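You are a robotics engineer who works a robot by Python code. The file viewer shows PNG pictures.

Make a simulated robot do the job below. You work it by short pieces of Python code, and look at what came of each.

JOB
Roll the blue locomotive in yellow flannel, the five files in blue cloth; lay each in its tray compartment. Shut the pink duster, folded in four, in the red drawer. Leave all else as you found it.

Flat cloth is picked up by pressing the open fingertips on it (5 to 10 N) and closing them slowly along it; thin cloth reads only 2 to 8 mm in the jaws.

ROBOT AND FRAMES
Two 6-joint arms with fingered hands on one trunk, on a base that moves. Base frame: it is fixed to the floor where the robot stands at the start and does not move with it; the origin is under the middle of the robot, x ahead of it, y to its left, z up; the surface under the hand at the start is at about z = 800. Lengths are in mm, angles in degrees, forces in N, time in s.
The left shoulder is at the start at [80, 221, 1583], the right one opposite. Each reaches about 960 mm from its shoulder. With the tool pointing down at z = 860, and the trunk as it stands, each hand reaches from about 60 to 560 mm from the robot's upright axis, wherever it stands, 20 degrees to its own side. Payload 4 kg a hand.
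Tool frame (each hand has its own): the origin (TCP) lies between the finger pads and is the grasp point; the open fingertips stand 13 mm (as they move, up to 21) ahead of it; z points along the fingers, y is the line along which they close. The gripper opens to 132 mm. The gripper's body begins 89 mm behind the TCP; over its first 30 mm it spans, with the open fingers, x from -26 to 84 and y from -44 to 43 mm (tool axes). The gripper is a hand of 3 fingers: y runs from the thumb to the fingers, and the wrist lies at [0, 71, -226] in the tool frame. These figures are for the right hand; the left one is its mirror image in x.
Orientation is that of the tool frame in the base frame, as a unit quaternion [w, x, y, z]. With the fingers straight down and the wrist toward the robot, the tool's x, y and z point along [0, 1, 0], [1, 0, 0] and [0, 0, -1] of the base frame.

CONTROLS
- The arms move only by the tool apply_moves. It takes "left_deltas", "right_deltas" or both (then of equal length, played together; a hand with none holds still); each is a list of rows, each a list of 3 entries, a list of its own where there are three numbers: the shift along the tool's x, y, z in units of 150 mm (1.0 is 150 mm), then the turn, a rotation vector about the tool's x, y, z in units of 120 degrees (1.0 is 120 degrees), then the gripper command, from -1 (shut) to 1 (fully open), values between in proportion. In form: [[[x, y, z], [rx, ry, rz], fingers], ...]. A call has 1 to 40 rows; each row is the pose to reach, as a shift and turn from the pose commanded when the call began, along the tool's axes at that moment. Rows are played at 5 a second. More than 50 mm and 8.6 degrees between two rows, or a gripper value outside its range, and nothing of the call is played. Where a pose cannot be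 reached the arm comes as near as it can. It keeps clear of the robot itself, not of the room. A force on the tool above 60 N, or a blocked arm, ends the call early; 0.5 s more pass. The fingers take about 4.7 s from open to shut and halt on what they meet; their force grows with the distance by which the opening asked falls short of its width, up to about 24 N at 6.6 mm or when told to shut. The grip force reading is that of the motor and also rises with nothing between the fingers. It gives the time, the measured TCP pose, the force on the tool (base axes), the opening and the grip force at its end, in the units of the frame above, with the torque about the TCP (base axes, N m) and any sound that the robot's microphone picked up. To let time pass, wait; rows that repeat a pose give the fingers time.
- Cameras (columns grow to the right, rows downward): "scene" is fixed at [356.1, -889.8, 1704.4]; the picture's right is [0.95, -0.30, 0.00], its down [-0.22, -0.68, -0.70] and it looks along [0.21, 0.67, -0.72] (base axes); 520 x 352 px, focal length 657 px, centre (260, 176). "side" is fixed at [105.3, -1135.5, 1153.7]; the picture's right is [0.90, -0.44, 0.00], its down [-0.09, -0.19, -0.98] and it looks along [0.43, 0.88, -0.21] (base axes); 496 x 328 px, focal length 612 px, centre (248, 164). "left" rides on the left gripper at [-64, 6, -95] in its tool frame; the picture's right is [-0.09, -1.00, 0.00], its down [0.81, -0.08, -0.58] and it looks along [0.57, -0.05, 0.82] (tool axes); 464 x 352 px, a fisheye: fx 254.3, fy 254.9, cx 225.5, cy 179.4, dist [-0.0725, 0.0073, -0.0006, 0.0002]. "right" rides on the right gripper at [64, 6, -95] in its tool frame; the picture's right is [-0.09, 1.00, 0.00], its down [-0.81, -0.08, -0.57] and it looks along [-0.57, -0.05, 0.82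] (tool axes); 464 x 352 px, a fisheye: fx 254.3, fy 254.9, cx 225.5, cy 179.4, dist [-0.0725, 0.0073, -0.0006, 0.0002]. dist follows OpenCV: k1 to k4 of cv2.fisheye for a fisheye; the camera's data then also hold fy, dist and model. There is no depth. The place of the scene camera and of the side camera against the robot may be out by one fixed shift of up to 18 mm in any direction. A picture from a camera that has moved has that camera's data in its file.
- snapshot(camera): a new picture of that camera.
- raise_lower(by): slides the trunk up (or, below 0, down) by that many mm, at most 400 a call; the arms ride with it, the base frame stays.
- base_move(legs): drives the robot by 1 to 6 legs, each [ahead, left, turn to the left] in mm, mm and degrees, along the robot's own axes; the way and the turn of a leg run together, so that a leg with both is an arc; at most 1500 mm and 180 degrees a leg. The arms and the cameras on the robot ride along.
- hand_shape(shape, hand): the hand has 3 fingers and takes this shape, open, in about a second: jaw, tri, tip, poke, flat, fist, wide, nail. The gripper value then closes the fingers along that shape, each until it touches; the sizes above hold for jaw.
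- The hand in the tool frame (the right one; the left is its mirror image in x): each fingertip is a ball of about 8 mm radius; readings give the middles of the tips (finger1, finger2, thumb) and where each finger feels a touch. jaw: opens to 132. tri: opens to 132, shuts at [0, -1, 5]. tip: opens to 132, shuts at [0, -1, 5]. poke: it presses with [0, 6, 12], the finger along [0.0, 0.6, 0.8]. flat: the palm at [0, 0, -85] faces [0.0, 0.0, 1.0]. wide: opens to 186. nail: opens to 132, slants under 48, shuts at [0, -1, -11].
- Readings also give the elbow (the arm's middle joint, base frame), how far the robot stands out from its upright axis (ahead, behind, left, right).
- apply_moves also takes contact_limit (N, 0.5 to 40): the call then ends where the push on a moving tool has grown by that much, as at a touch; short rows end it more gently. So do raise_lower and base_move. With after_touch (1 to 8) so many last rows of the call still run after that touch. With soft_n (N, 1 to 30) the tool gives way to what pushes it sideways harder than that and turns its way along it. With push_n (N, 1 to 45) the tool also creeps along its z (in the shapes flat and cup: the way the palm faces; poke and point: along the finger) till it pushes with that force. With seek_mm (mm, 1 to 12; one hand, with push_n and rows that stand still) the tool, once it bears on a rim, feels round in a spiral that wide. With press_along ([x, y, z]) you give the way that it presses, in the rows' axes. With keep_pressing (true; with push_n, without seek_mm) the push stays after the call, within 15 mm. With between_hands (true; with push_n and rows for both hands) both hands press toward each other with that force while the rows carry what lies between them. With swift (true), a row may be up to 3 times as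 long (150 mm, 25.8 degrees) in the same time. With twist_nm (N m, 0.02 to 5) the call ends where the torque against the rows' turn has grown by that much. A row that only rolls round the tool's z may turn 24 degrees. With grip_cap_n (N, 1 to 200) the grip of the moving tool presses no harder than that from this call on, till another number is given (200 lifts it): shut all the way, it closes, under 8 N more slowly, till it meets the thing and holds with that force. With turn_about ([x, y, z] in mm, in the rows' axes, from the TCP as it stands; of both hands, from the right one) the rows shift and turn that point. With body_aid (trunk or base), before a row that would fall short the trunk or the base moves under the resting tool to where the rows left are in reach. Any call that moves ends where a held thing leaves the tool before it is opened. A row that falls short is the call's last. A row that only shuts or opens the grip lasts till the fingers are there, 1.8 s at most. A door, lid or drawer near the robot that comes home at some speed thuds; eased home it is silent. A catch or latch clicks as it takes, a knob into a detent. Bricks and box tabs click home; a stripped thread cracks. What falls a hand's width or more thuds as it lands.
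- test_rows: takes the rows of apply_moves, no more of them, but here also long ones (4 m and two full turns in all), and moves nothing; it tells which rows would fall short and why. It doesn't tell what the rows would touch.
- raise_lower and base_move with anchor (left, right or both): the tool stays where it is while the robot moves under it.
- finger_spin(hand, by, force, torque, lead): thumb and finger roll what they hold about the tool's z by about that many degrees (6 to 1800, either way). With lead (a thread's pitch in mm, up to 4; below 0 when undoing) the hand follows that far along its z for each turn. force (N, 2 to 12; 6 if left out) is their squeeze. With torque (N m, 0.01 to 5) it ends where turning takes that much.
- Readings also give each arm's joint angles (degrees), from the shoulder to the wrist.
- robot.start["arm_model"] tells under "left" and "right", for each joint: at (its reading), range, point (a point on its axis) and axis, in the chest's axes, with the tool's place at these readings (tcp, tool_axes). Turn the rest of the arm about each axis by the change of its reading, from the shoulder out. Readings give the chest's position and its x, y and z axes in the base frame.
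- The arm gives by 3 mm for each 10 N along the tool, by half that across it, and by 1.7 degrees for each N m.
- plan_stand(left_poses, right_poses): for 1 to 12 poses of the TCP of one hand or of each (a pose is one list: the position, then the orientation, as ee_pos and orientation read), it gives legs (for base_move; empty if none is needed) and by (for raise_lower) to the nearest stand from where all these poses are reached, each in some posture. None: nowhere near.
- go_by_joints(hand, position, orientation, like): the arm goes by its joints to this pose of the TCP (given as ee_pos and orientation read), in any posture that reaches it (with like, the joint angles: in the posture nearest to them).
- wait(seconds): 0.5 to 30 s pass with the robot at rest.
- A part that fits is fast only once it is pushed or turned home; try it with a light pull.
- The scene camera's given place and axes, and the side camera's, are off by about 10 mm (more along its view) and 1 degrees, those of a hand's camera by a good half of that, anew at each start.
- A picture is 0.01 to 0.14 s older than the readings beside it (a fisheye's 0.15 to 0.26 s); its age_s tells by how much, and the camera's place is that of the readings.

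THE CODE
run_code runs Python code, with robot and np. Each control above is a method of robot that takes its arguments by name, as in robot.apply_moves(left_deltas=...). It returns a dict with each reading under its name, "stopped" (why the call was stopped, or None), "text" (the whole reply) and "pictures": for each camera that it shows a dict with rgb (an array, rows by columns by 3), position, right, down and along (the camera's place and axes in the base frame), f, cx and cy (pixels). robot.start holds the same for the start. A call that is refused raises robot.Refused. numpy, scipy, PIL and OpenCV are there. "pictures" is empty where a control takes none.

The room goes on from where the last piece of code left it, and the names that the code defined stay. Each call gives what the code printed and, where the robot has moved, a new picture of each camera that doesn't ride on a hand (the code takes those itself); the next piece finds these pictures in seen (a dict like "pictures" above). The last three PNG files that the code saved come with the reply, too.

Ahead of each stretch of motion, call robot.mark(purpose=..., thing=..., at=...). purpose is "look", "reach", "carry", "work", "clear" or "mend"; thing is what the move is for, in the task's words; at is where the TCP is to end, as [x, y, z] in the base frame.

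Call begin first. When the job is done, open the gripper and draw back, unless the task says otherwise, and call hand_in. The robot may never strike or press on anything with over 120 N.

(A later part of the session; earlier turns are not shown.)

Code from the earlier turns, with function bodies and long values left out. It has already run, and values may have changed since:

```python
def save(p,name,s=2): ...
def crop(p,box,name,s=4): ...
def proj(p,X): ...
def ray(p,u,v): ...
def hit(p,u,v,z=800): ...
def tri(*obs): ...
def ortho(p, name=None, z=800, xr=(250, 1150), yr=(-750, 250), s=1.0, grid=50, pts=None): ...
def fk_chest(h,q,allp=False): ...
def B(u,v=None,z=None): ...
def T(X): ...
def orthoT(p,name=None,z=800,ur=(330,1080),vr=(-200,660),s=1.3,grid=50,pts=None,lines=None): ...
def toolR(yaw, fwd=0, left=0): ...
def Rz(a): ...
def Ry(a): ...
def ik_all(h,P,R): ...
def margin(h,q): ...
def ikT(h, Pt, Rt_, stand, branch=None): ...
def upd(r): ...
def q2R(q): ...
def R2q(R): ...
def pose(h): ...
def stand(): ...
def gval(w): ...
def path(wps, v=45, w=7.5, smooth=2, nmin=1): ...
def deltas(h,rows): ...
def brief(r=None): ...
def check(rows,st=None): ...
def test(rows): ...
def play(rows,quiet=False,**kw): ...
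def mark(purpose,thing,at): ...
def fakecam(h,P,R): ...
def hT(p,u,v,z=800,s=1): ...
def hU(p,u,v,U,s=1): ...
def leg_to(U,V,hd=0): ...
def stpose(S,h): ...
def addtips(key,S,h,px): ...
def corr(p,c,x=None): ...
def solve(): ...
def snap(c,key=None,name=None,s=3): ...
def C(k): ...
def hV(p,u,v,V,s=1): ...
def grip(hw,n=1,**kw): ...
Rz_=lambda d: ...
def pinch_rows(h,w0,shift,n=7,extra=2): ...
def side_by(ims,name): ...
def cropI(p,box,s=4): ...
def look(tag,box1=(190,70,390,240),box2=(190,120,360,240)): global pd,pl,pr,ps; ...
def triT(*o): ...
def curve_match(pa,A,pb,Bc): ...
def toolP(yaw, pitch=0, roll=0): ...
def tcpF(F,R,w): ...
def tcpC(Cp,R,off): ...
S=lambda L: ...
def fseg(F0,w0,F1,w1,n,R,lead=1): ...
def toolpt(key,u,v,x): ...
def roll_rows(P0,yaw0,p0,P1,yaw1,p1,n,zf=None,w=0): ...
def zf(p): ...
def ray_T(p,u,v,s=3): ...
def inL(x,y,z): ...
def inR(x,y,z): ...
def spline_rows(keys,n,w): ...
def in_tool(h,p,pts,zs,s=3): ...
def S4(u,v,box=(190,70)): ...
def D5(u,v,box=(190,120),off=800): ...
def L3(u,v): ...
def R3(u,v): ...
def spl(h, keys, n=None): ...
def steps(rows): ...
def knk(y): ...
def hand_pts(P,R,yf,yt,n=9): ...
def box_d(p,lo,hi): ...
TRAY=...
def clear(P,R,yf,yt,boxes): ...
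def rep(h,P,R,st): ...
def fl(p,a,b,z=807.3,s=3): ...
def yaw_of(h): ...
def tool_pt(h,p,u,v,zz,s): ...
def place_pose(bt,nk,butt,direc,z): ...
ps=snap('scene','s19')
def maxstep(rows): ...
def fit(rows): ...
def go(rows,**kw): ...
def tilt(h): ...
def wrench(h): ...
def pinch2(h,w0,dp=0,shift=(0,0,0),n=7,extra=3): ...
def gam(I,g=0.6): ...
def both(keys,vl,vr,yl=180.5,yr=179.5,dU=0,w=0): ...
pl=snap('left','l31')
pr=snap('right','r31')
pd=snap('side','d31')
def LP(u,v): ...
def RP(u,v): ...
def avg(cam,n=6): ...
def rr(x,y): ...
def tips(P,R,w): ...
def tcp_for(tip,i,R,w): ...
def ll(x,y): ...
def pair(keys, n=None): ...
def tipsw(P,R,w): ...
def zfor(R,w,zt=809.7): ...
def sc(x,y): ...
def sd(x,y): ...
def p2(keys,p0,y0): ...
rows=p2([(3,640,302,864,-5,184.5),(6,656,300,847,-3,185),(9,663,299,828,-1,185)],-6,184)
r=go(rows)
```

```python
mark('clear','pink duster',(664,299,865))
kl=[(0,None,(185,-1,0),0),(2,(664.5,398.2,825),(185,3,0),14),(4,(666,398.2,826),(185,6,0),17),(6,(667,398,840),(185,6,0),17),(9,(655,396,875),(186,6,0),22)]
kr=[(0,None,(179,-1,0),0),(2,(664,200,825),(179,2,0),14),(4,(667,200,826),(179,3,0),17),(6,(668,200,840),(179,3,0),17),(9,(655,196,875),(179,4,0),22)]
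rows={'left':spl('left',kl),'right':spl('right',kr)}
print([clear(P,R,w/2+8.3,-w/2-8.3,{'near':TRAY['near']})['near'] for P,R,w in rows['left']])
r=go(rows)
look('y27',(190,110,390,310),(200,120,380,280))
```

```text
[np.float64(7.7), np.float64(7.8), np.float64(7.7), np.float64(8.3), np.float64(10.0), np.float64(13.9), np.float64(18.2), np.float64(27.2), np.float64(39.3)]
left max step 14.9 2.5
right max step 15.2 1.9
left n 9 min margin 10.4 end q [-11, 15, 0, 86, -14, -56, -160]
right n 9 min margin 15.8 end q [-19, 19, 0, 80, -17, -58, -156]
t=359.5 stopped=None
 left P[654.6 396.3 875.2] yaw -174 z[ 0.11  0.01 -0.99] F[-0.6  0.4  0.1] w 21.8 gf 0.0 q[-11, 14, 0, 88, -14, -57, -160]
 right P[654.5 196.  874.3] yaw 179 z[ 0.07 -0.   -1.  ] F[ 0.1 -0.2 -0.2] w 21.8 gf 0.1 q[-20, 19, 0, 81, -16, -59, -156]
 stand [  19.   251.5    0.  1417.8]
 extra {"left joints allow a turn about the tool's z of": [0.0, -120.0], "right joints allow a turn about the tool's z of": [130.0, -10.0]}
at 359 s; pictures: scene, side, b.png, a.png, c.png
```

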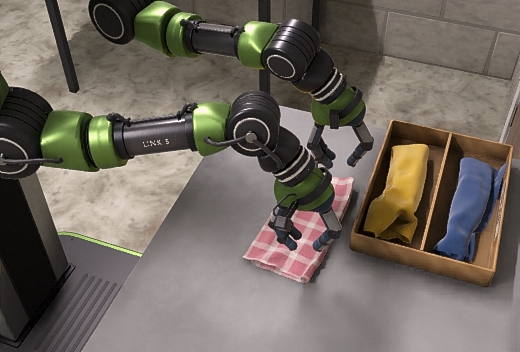

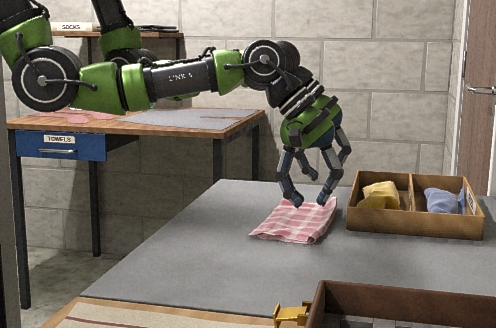

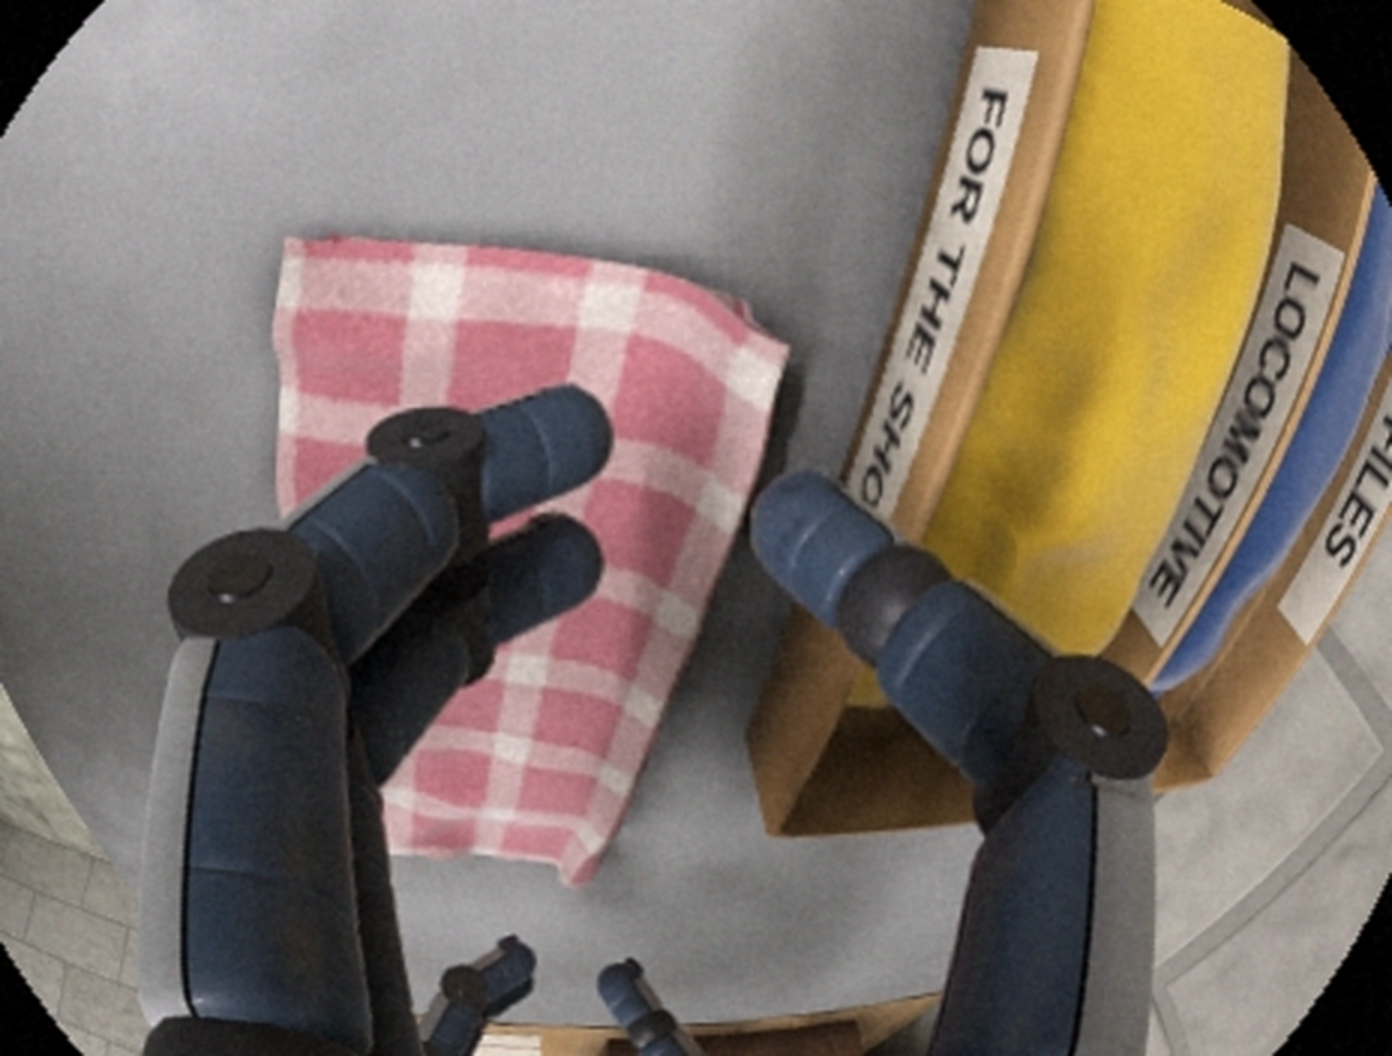

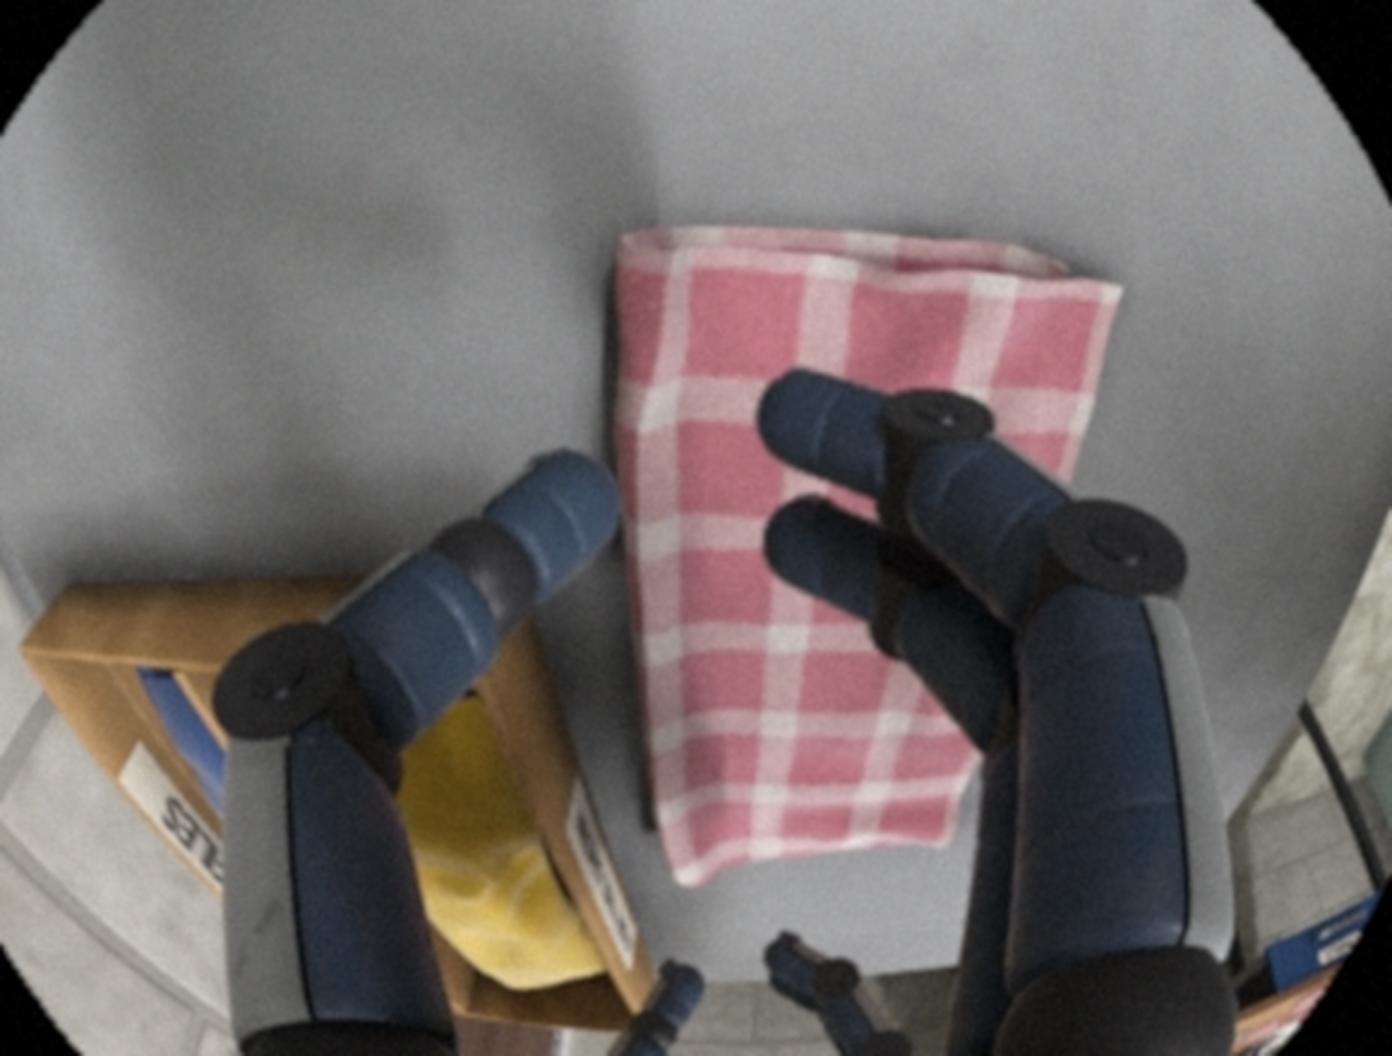

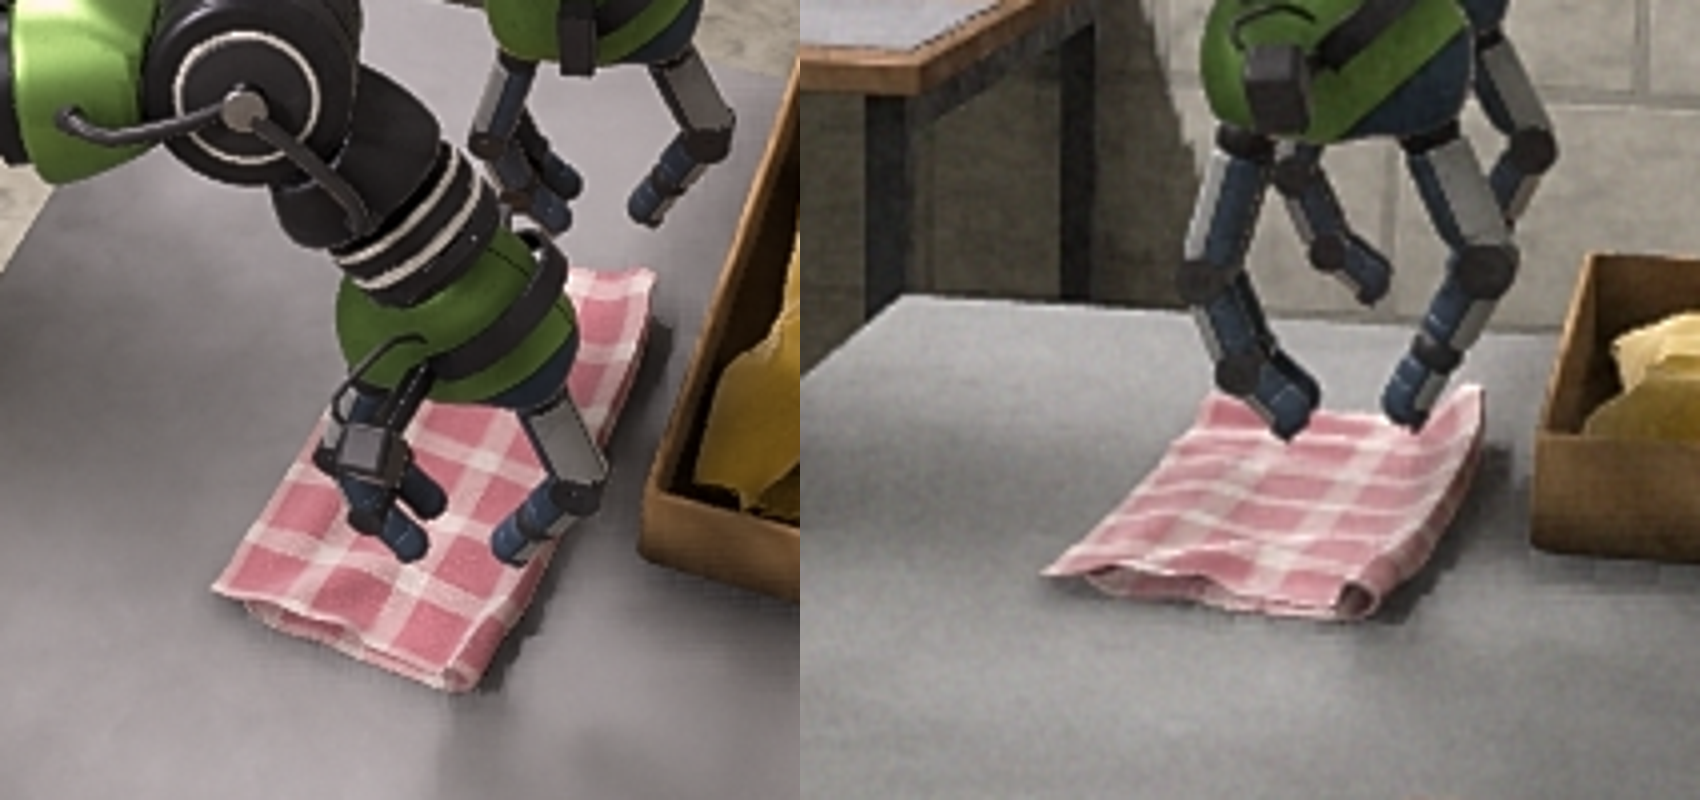

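```python
def sc(x,y): return (ps,190+x/4,110+y/4)
def sd(x,y): return (pd,200+(x-800)/5,120+y/5)
print('A',triT(rr(1122,287),sc(212,588),sd(1041,573)))
print('D',triT(rr(1070,268),sc(245,601),sd(1083,573)))
print('B',triT(ll(285,238),rr(946,846),sd(1210,393)))
print('apexL',triT(ll(789,347),rr(685,885),sc(655,268),sd(1478,386)))
print('foldR',triT(rr(622,238),sc(468,686),sd(1375,605)))
I1=orthoT(pl,None,z=806,ur=(520,720),vr=(280,440),s=4,grid=20)
I2=orthoT(pr,None,z=806,ur=(520,720),vr=(160,340),s=4,grid=20)
side_by([I1,I2],'a.png')
gam(cropI(pl,(85,65,280,135),8)).save('b.png')
```

```text
A (array([550.3, 180.8, 806.4]), array([0.7, 0.4, 1.1]))
D (array([566.8, 176.7, 809.1]), array([0.5, 0.7, 0.7]))
B (array([568.6, 417.1, 807.8]), array([0.8, 1.1, 1.7]))
apexL (array([680.6, 410.2, 823.3]), array([2. , 0.7, 1.8, 1.9]))
foldR (array([669.1, 167.1, 809.5]), array([0.7, 1.5, 0.8]))
at 359 s; pictures: a.png, b.png
```

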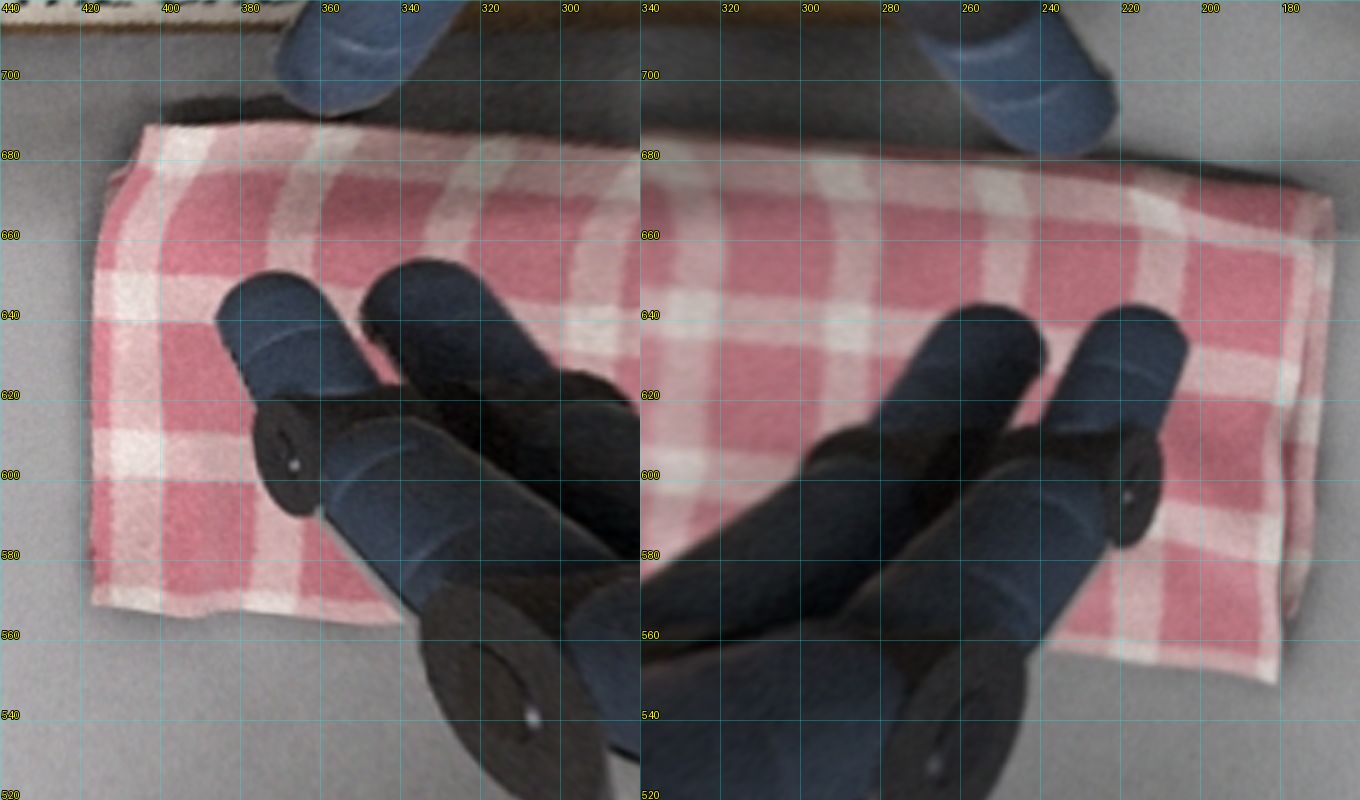

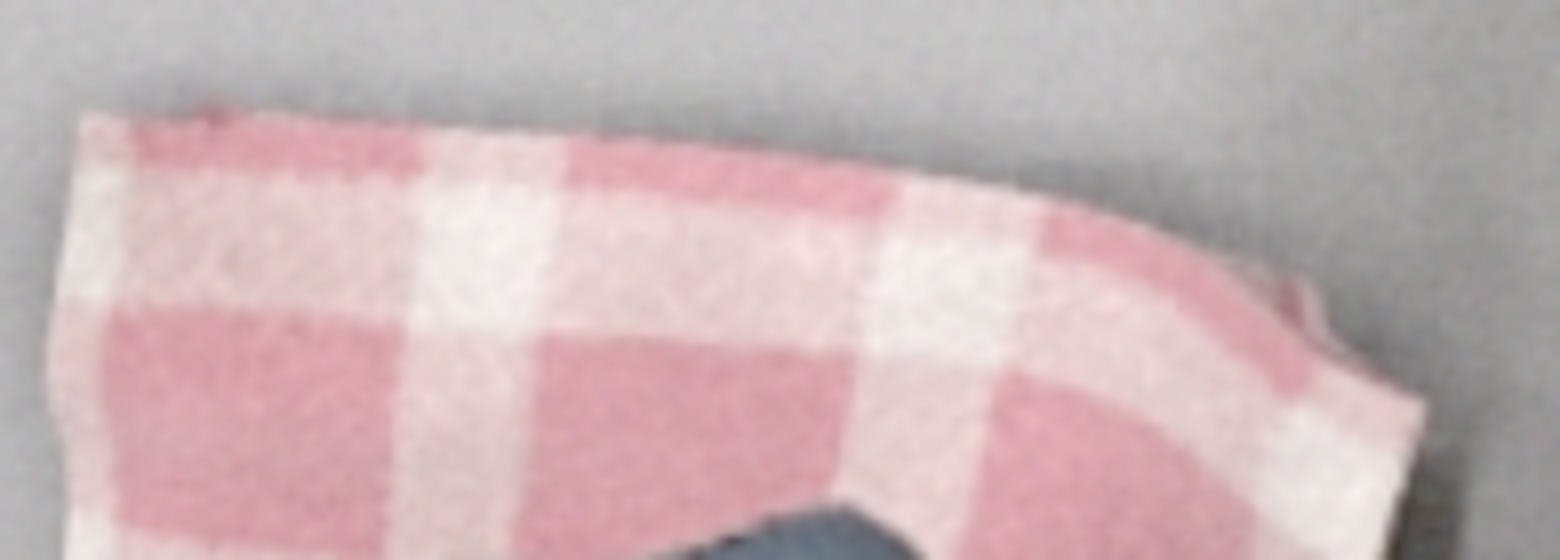

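```python
def q(k,x,y): return (C(k),x/3,y/3)
print('handle left corner',triT(q('ly15',527,62),q('ly16',408,68),q('ly9',712,88),q('ly13',568,72),q('ry9',852,348)))
print('handle right corner',triT(q('ly15',212,130),q('ly16',112,158),q('ly9',497,158),q('ly13',378,153),q('ry9',886,138)))
print('post foot L',triT(q('ly15',541,168),q('ly16',426,178)))
print('front lower-left corner',triT(q('ly15',935,178),q('ly16',840,168)))
for st in ((19,251,0,1418),(-60,230,0,1418),(-110,230,0,1418),(-110,230,0,1360)):
    print(st)
    for U in (363,250,140):
        print('  R',U,rep('right',np.array([U,225,687.]),toolP(0,-45),st))
    for V,z,p in ((120,830,0),(200,770,-20),(290,692,-38)):
        print('  L',V,rep('left',np.array([300.,V,z]),toolP(268,p),st))
```

```text
handle left corner (array([356.1, 307.8, 704.7]), array([2.1, 1.9, 2.3, 2.3, 1.8]))
handle right corner (array([356.4, 173.3, 704.8]), array([1.7, 1.4, 0.6, 1.9, 0.8]))
post foot L (array([390. , 311.2, 702.1]), array([0.2, 0.2]))
front lower-left corner (array([388.5, 432.1, 677.4]), array([0., 0.]))
(19, 251, 0, 1418)
  R 363 ([-51, -15, 0, 85, -4, -67, 52], 48)
  R 250 ([-76, -22, 0, 91, -5, -67, 78], 31)
  R 140 ([-108, -22, 0, 90, -5, -70, 110], -1)
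  L 120 ([-64, 14, 0, 81, -23, -129, -37], -14)
  L 200 ([-52, -7, 0, 98, -13, -105, -42], 10)
  L 290 ([-25, -19, 0, 91, -2, -73, -66], 42)
(-60, 230, 0, 1418)
  R 363 ([-42, -5, 0, 76, -3, -68, 43], 47)
  R 250 ([-60, -15, 0, 86, -4, -68, 61], 47)
  R 140 ([-86, -20, 0, 89, -5, -69, 88], 21)
  L 120 ([-55, 17, 0, 76, -28, -124, -47], -9)
  L 200 ([-40, -1, 0, 91, -16, -102, -54], 13)
  L 290 ([-15, -9, 0, 83, -2, -75, -76], 40)
(-110, 230, 0, 1418)
  R 363 ([-37, 2, 0, 69, -3, -67, 38], 48)
  R 250 ([-51, -11, 0, 82, -4, -68, 52], 47)
  R 140 ([-73, -19, 0, 88, -5, -68, 75], 34)
  L 120 ([-50, 23, 0, 68, -30, -120, -50], -5)
  L 200 ([-36, 5, 0, 84, -17, -100, -58], 15)
  L 290 ([-13, -2, 0, 76, -2, -74, -78], 41)
(-110, 230, 0, 1360)
  R 363 ([-37, -2, 0, 83, -3, -77, 37], 38)
  R 250 ([-51, -14, 0, 95, -4, -78, 51], 37)
  R 140 ([-73, -22, 0, 101, -5, -78, 74], 34)
  L 120 ([-50, 22, 0, 78, -33, -128, -56], -13)
  L 200 ([-36, 5, 0, 94, -18, -109, -61], 6)
  L 290 ([-13, -4, 0, 89, -2, -85, -79], 30)
at 359 s; pictures: none, as the robot has not moved
```

```python
for st in ((-70,190,0,1418),(-70,190,0,1480),(-110,170,0,1460),(-40,170,0,1500)):
    print(st,[rep('right',np.array([U,215,692.]),toolP(0,-42),st)[1] for U in (366,250,140)],
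      [rep('left',np.array([U,V,z]),toolP(268,p),st) for U,V,z,p in ((480,240,950,0),(300,150,900,-12),(300,150,830,-15),(300,230,770,-25),(300,305,692,-35))])
st=stand()
print(rep('left',np.array([627,296,817.]),toolP(266,0),st),rep('left',np.array([610,296,960.]),toolP(266,-5),st))
for P,y,p in (((560,110,930),140,0),((470,100,930),100,-10),((400,130,900),60,-25)):
    print(P,rep('right',np.array(P,float),toolP(y,p),st))
```

```text
(-70, 190, 0, 1418) [44, 43, 26] [([-27, 25, 0, 84, -43, -121, -84], -6), ([-44, 6, 0, 105, -26, -127, -61], -12), ([-43, 3, 0, 97, -21, -115, -56], 0), ([-27, -7, 0, 97, -14, -96, -66], 19), ([-7, -9, 0, 84, -5, -75, -84], 40)]
(-70, 190, 0, 1480) [50, 48, 26] [([-27, 24, 0, 76, -40, -114, -77], 1), ([-44, 4, 0, 96, -23, -118, -56], -3), ([-43, 3, 0, 86, -20, -105, -52], 10), ([-27, -6, 0, 85, -14, -86, -63], 29), ([-7, -4, 0, 68, -6, -64, -83], 51)]
(-110, 170, 0, 1460) [47, 51, 33] [([-23, 29, 0, 71, -40, -112, -80], 3), ([-38, 7, 0, 96, -26, -118, -63], -3), ([-37, 6, 0, 86, -21, -106, -58], 9), ([-21, -2, 0, 85, -14, -88, -70], 27), ([-3, 0, 0, 67, -6, -67, -87], 48)]
(-40, 170, 0, 1500) [44, 41, 18] [([-27, 18, 0, 82, -40, -113, -77], 2), ([-45, -1, 0, 99, -23, -116, -54], -1), ([-44, -2, 0, 88, -19, -103, -50], 12), ([-26, -10, 0, 86, -14, -82, -63], 33), ([-3, -7, 0, 66, -6, -60, -86], 55)]
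([-25, 36, 0, 44, -37, -95, -67], 20) ([-24, 31, 0, 78, -37, -117, -85], -2)
(560, 110, 930) ([-17, 10, 0, 104, -33, -89, -130], 26)
(470, 100, 930) ([-15, 3, 0, 113, -34, -115, -100], 0)
(400, 130, 900) ([-14, -11, 0, 122, -13, -122, -52], -7)
at 359 s; pictures: none, as the robot has not moved
```

```python
mark('reach','pink duster',(627,296,836))
rows={'left':spl('left',[(0,None,(186,6,0),33),(4,(645,365,880),(210,3,0),33),(9,(631,312,862),(250,0,0),33),(13,(627,296.5,836),(266,-0.7,0),33)]),
      'right':spl('right',[(0,None,(179,4,0),40),(4,(620,150,893),(166,5,-2),40),(13,(530,85,895),(130,6,-8),40)])}
print(rows['right'][-1][1][:,2].round(2),[round(np.linalg.norm(a[0]+a[1]@[0,71,-226]-b[0]-b[1]@[0,71,-226])) for a,b in zip(rows['left'],rows['right'])])
r=go(rows)
look('z1',(190,110,390,310),(200,120,380,280))
```

```text
[ 0.17  0.01 -0.98] [184, 178, 172, 165, 158, 153, 151, 155, 163, 172, 183, 194, 205]
left max step 12.4 8.3
right max step 15.2 4.1
left n 14 min margin 16.4 end q [-25, 35, 0, 50, -37, -99, -70]
right n 14 min margin 17.8 end q [-17, -1, 0, 109, -39, -81, -114]
t=363.5 stopped=None
 left P[627.9 296.3 836.1] yaw -94 z[-0.   -0.01 -1.  ] F[-0.9  0.5  0.4] w 33.0 gf 0.1 q[-25, 34, 0, 51, -37, -100, -71]
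 right P[529.3  85.4 895.1] yaw 130 z[ 0.18  0.01 -0.98] F[ 0.3 -0.   0.5] w 39.0 gf 0.1 q[-17, -2, 0, 110, -39, -81, -113]
 stand [  18.9  250.6    0.  1417.8]
 extra {"left joints allow a turn about the tool's z of": [90.0, -60.0], "right joints allow a turn about the tool's z of": [50.0, -50.0]}
at 364 s; pictures: scene, side, b.png, a.png, c.png
```

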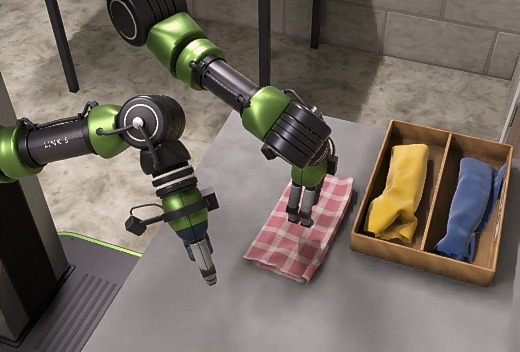

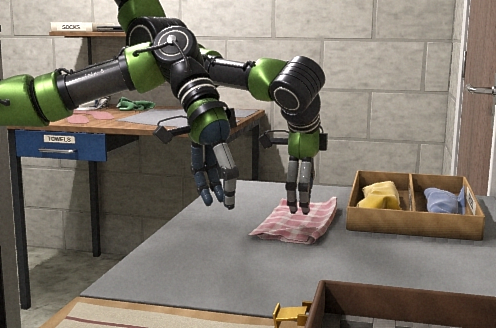

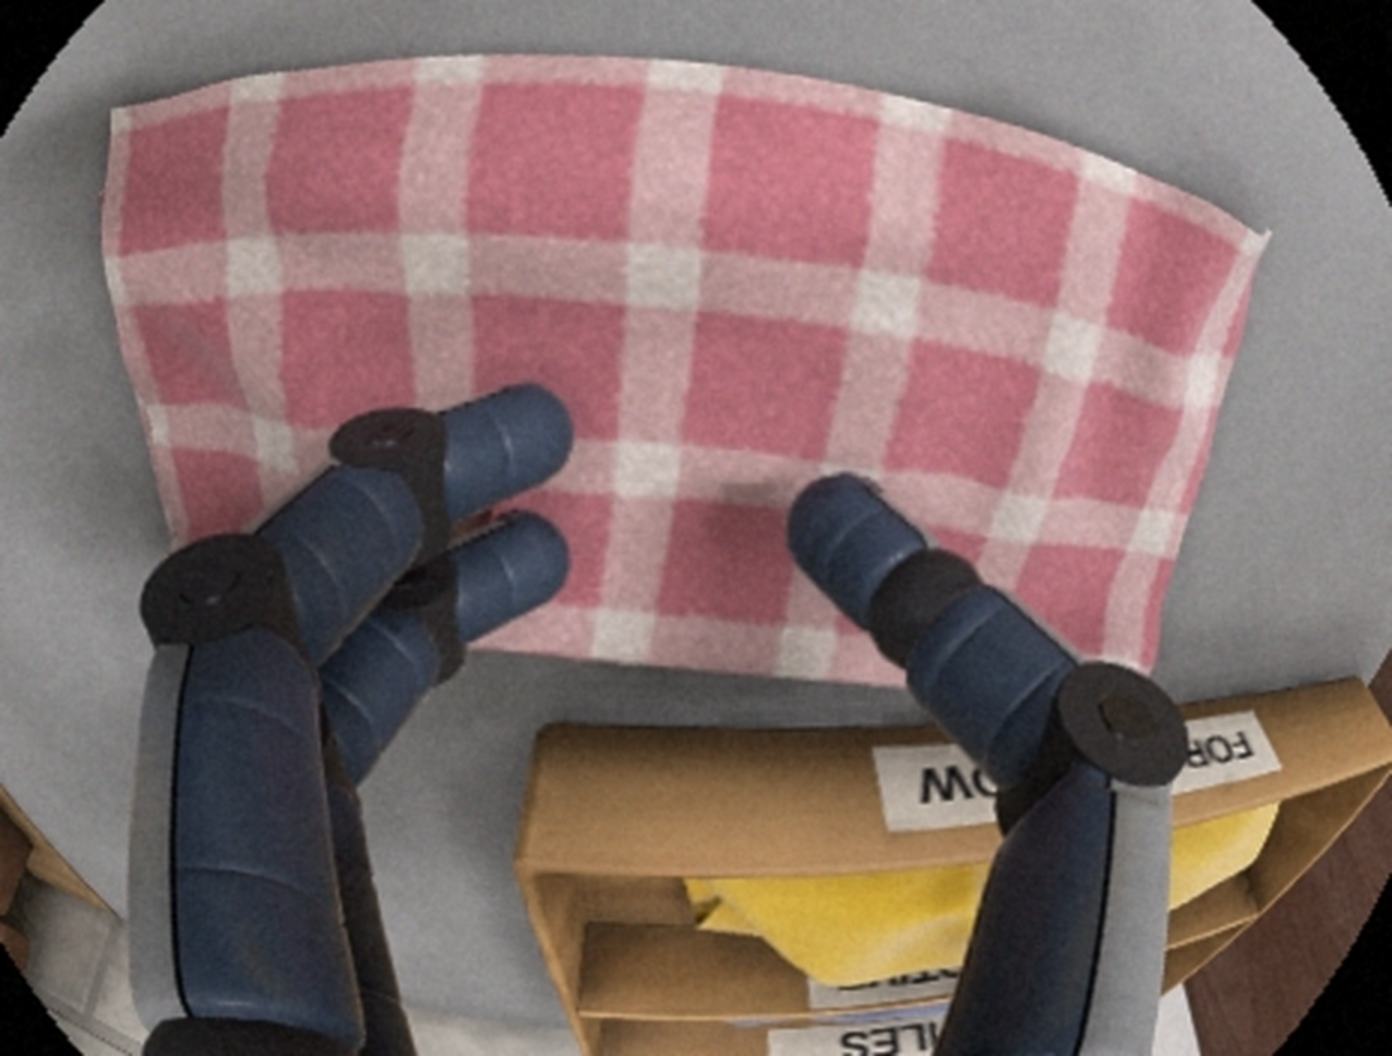

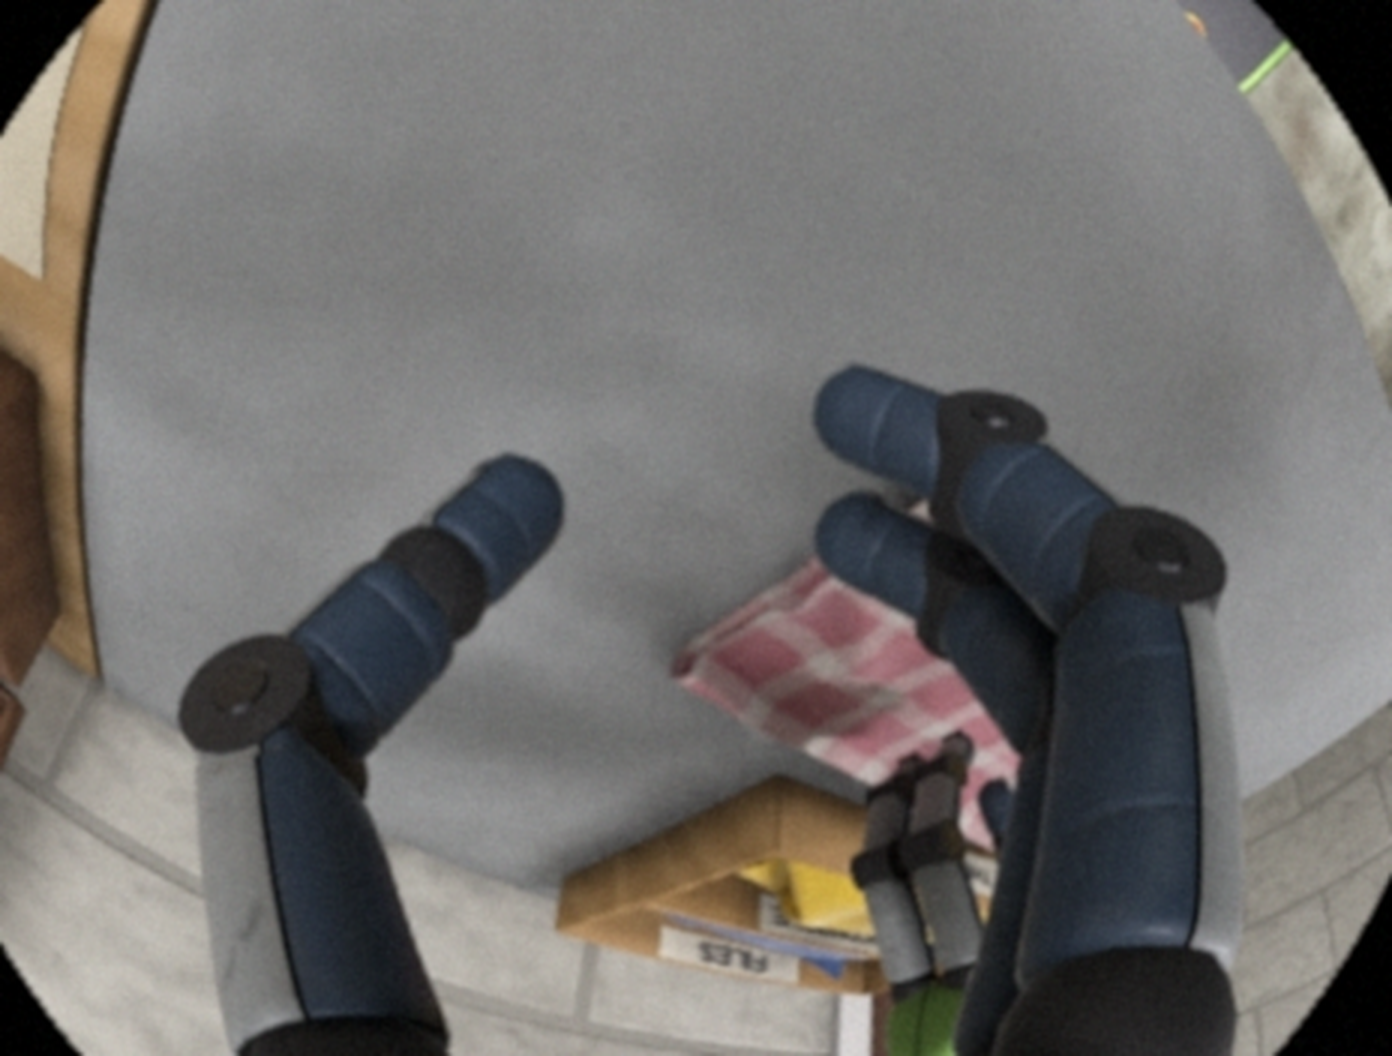

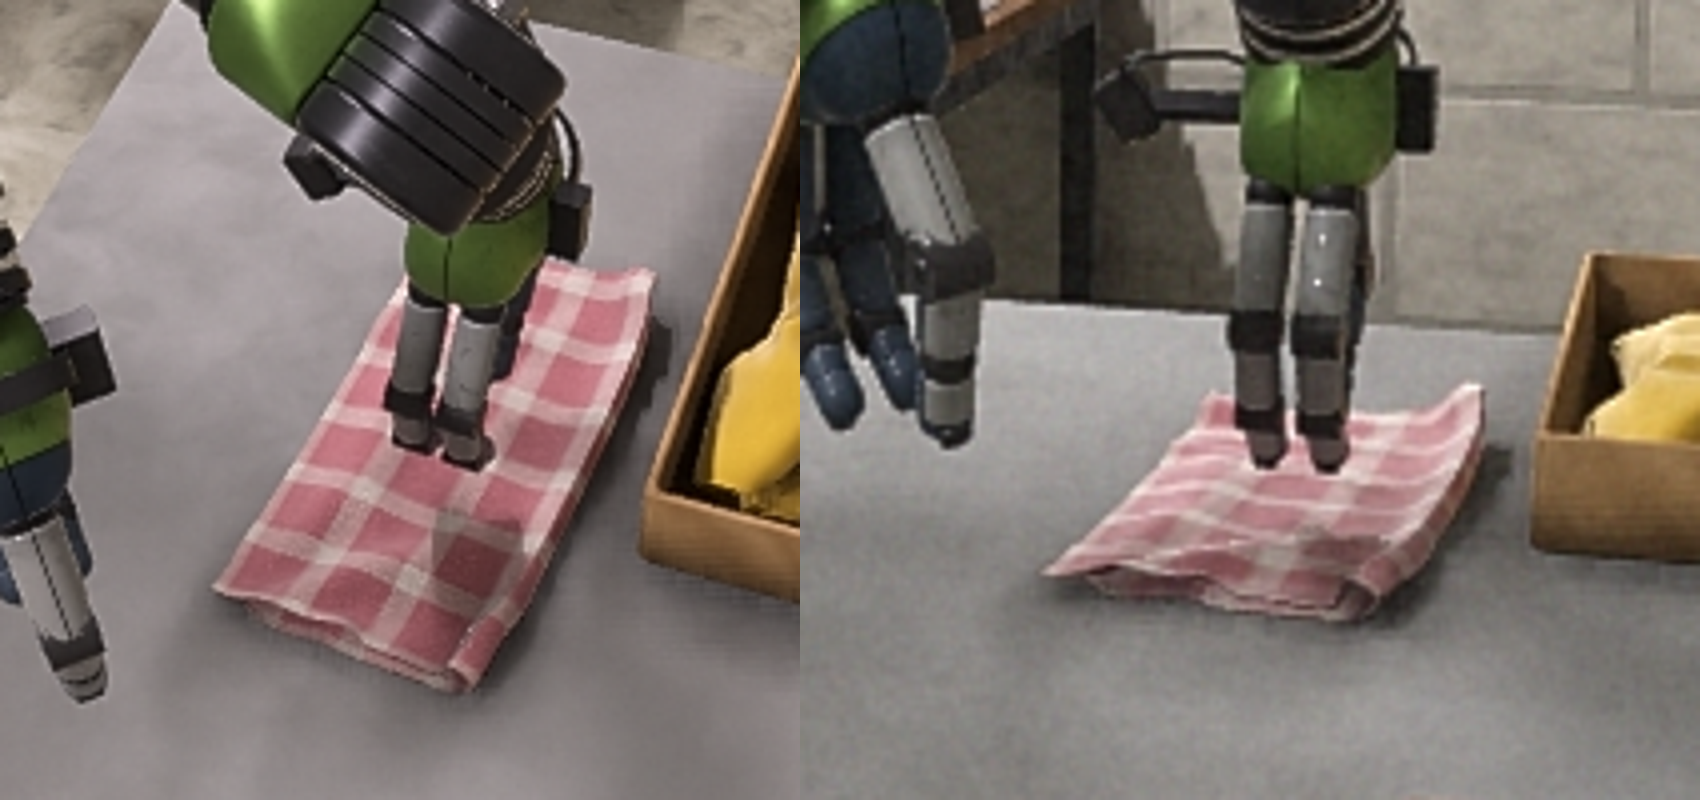

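```python
Pm=np.array([626.5,296.5,819.5])
rows={'left':spl('left',[(0,None,(266,-0.7,0),35),(3,Pm,(266,-0.7,0),35)])}
r=go(rows)
r=play({'left':[(Pm-[0,0,2],toolP(266,-0.7),35)]*5},push_n=7)
print(tilt('left'))
snap('left','lz2','a.png')
r=play({'left':pinch2('left',35,0.25,n=8,extra=4)},push_n=7,grip_cap_n=16)
print(tilt('left'))
pl=snap('left','lz3','b.png'); pr=snap('right','rz3'); ps=snap('scene','sz3'); pd=snap('side','dz3')
side_by([cropI(ps,(210,140,390,300),4),cropI(pd,(220,150,360,270),5)],'c.png')
```

```text
left max step 5.6 0.2
left n 3 min margin 17.4 end q [-25, 35, 0, 46, -37, -96, -68]
t=365.0 stopped=None
 left P[626.5 296.3 819.4] yaw -94 z[-0.   -0.02 -1.  ] F[-0.3  0.3  0.1] w 34.6 gf 0.2 q[-25, 34, 0, 48, -36, -97, -69]
 right P[529.   85.7 895.3] yaw 130 z[ 0.18  0.01 -0.98] F[ 0.1 -0.3  0.3] w 39.0 gf 0.1 q[-17, -2, 0, 110, -39, -81, -113]
 stand [  19.   250.7    0.  1417.8]
 extra {"left joints allow a turn about the tool's z of": [90.0, -40.0]}
t=366.4 stopped=None
 left P[626.3 296.5 815.3] yaw -94 z[-0.   -0.01 -1.  ] F[-1.3  0.9  9.1] w 35.5 gf 0.2 q[-25, 35, 0, 46, -37, -96, -68]
 right P[528.8  85.8 895.4] yaw 130 z[ 0.18  0.01 -0.98] F[0.2 0.  0.4] w 39.0 gf 0.0 q[-17, -2, 0, 110, -39, -81, -113]
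 stand [  17.7  250.6    0.  1417.8]
 extra {'left_mean force': [-0.48, 1.27, 7.12], 'right_mean force': [0.03, -0.2, 0.39], "left joints allow a turn about the tool's z of": [90.0, -30.0]}
[[613.1, 272.5, 810.9], [636.8, 270.3, 810.2], [627.8, 323.4, 810.9]]
t=370.9 stopped=None
 left P[626.8 296.6 815.8] yaw -94 z[ 0.01 -0.   -1.  ] F[-0.4  2.1  8.3] w 0.0 gf 16.0 q[-25, 35, 0, 46, -37, -96, -68]
 right P[528.8  86.  895.6] yaw 130 z[ 0.18  0.01 -0.98] F[ 0.1 -0.1 -0.2] w 39.0 gf 0.1 q[-17, -2, 0, 110, -39, -81, -113]
 stand [  18.1  250.8    0.  1417.8]
 extra {'left_mean force': [-0.07, 1.04, 7.03], 'right_mean force': [0.07, -0.18, 0.15], "left joints allow a turn about the tool's z of": [100.0, -30.0]}
[[615.6, 293.5, 810.5], [638.2, 290.4, 811.0], [627.3, 304.7, 811.6]]
at 371 s; pictures: scene, side, a.png, b.png, c.png
```

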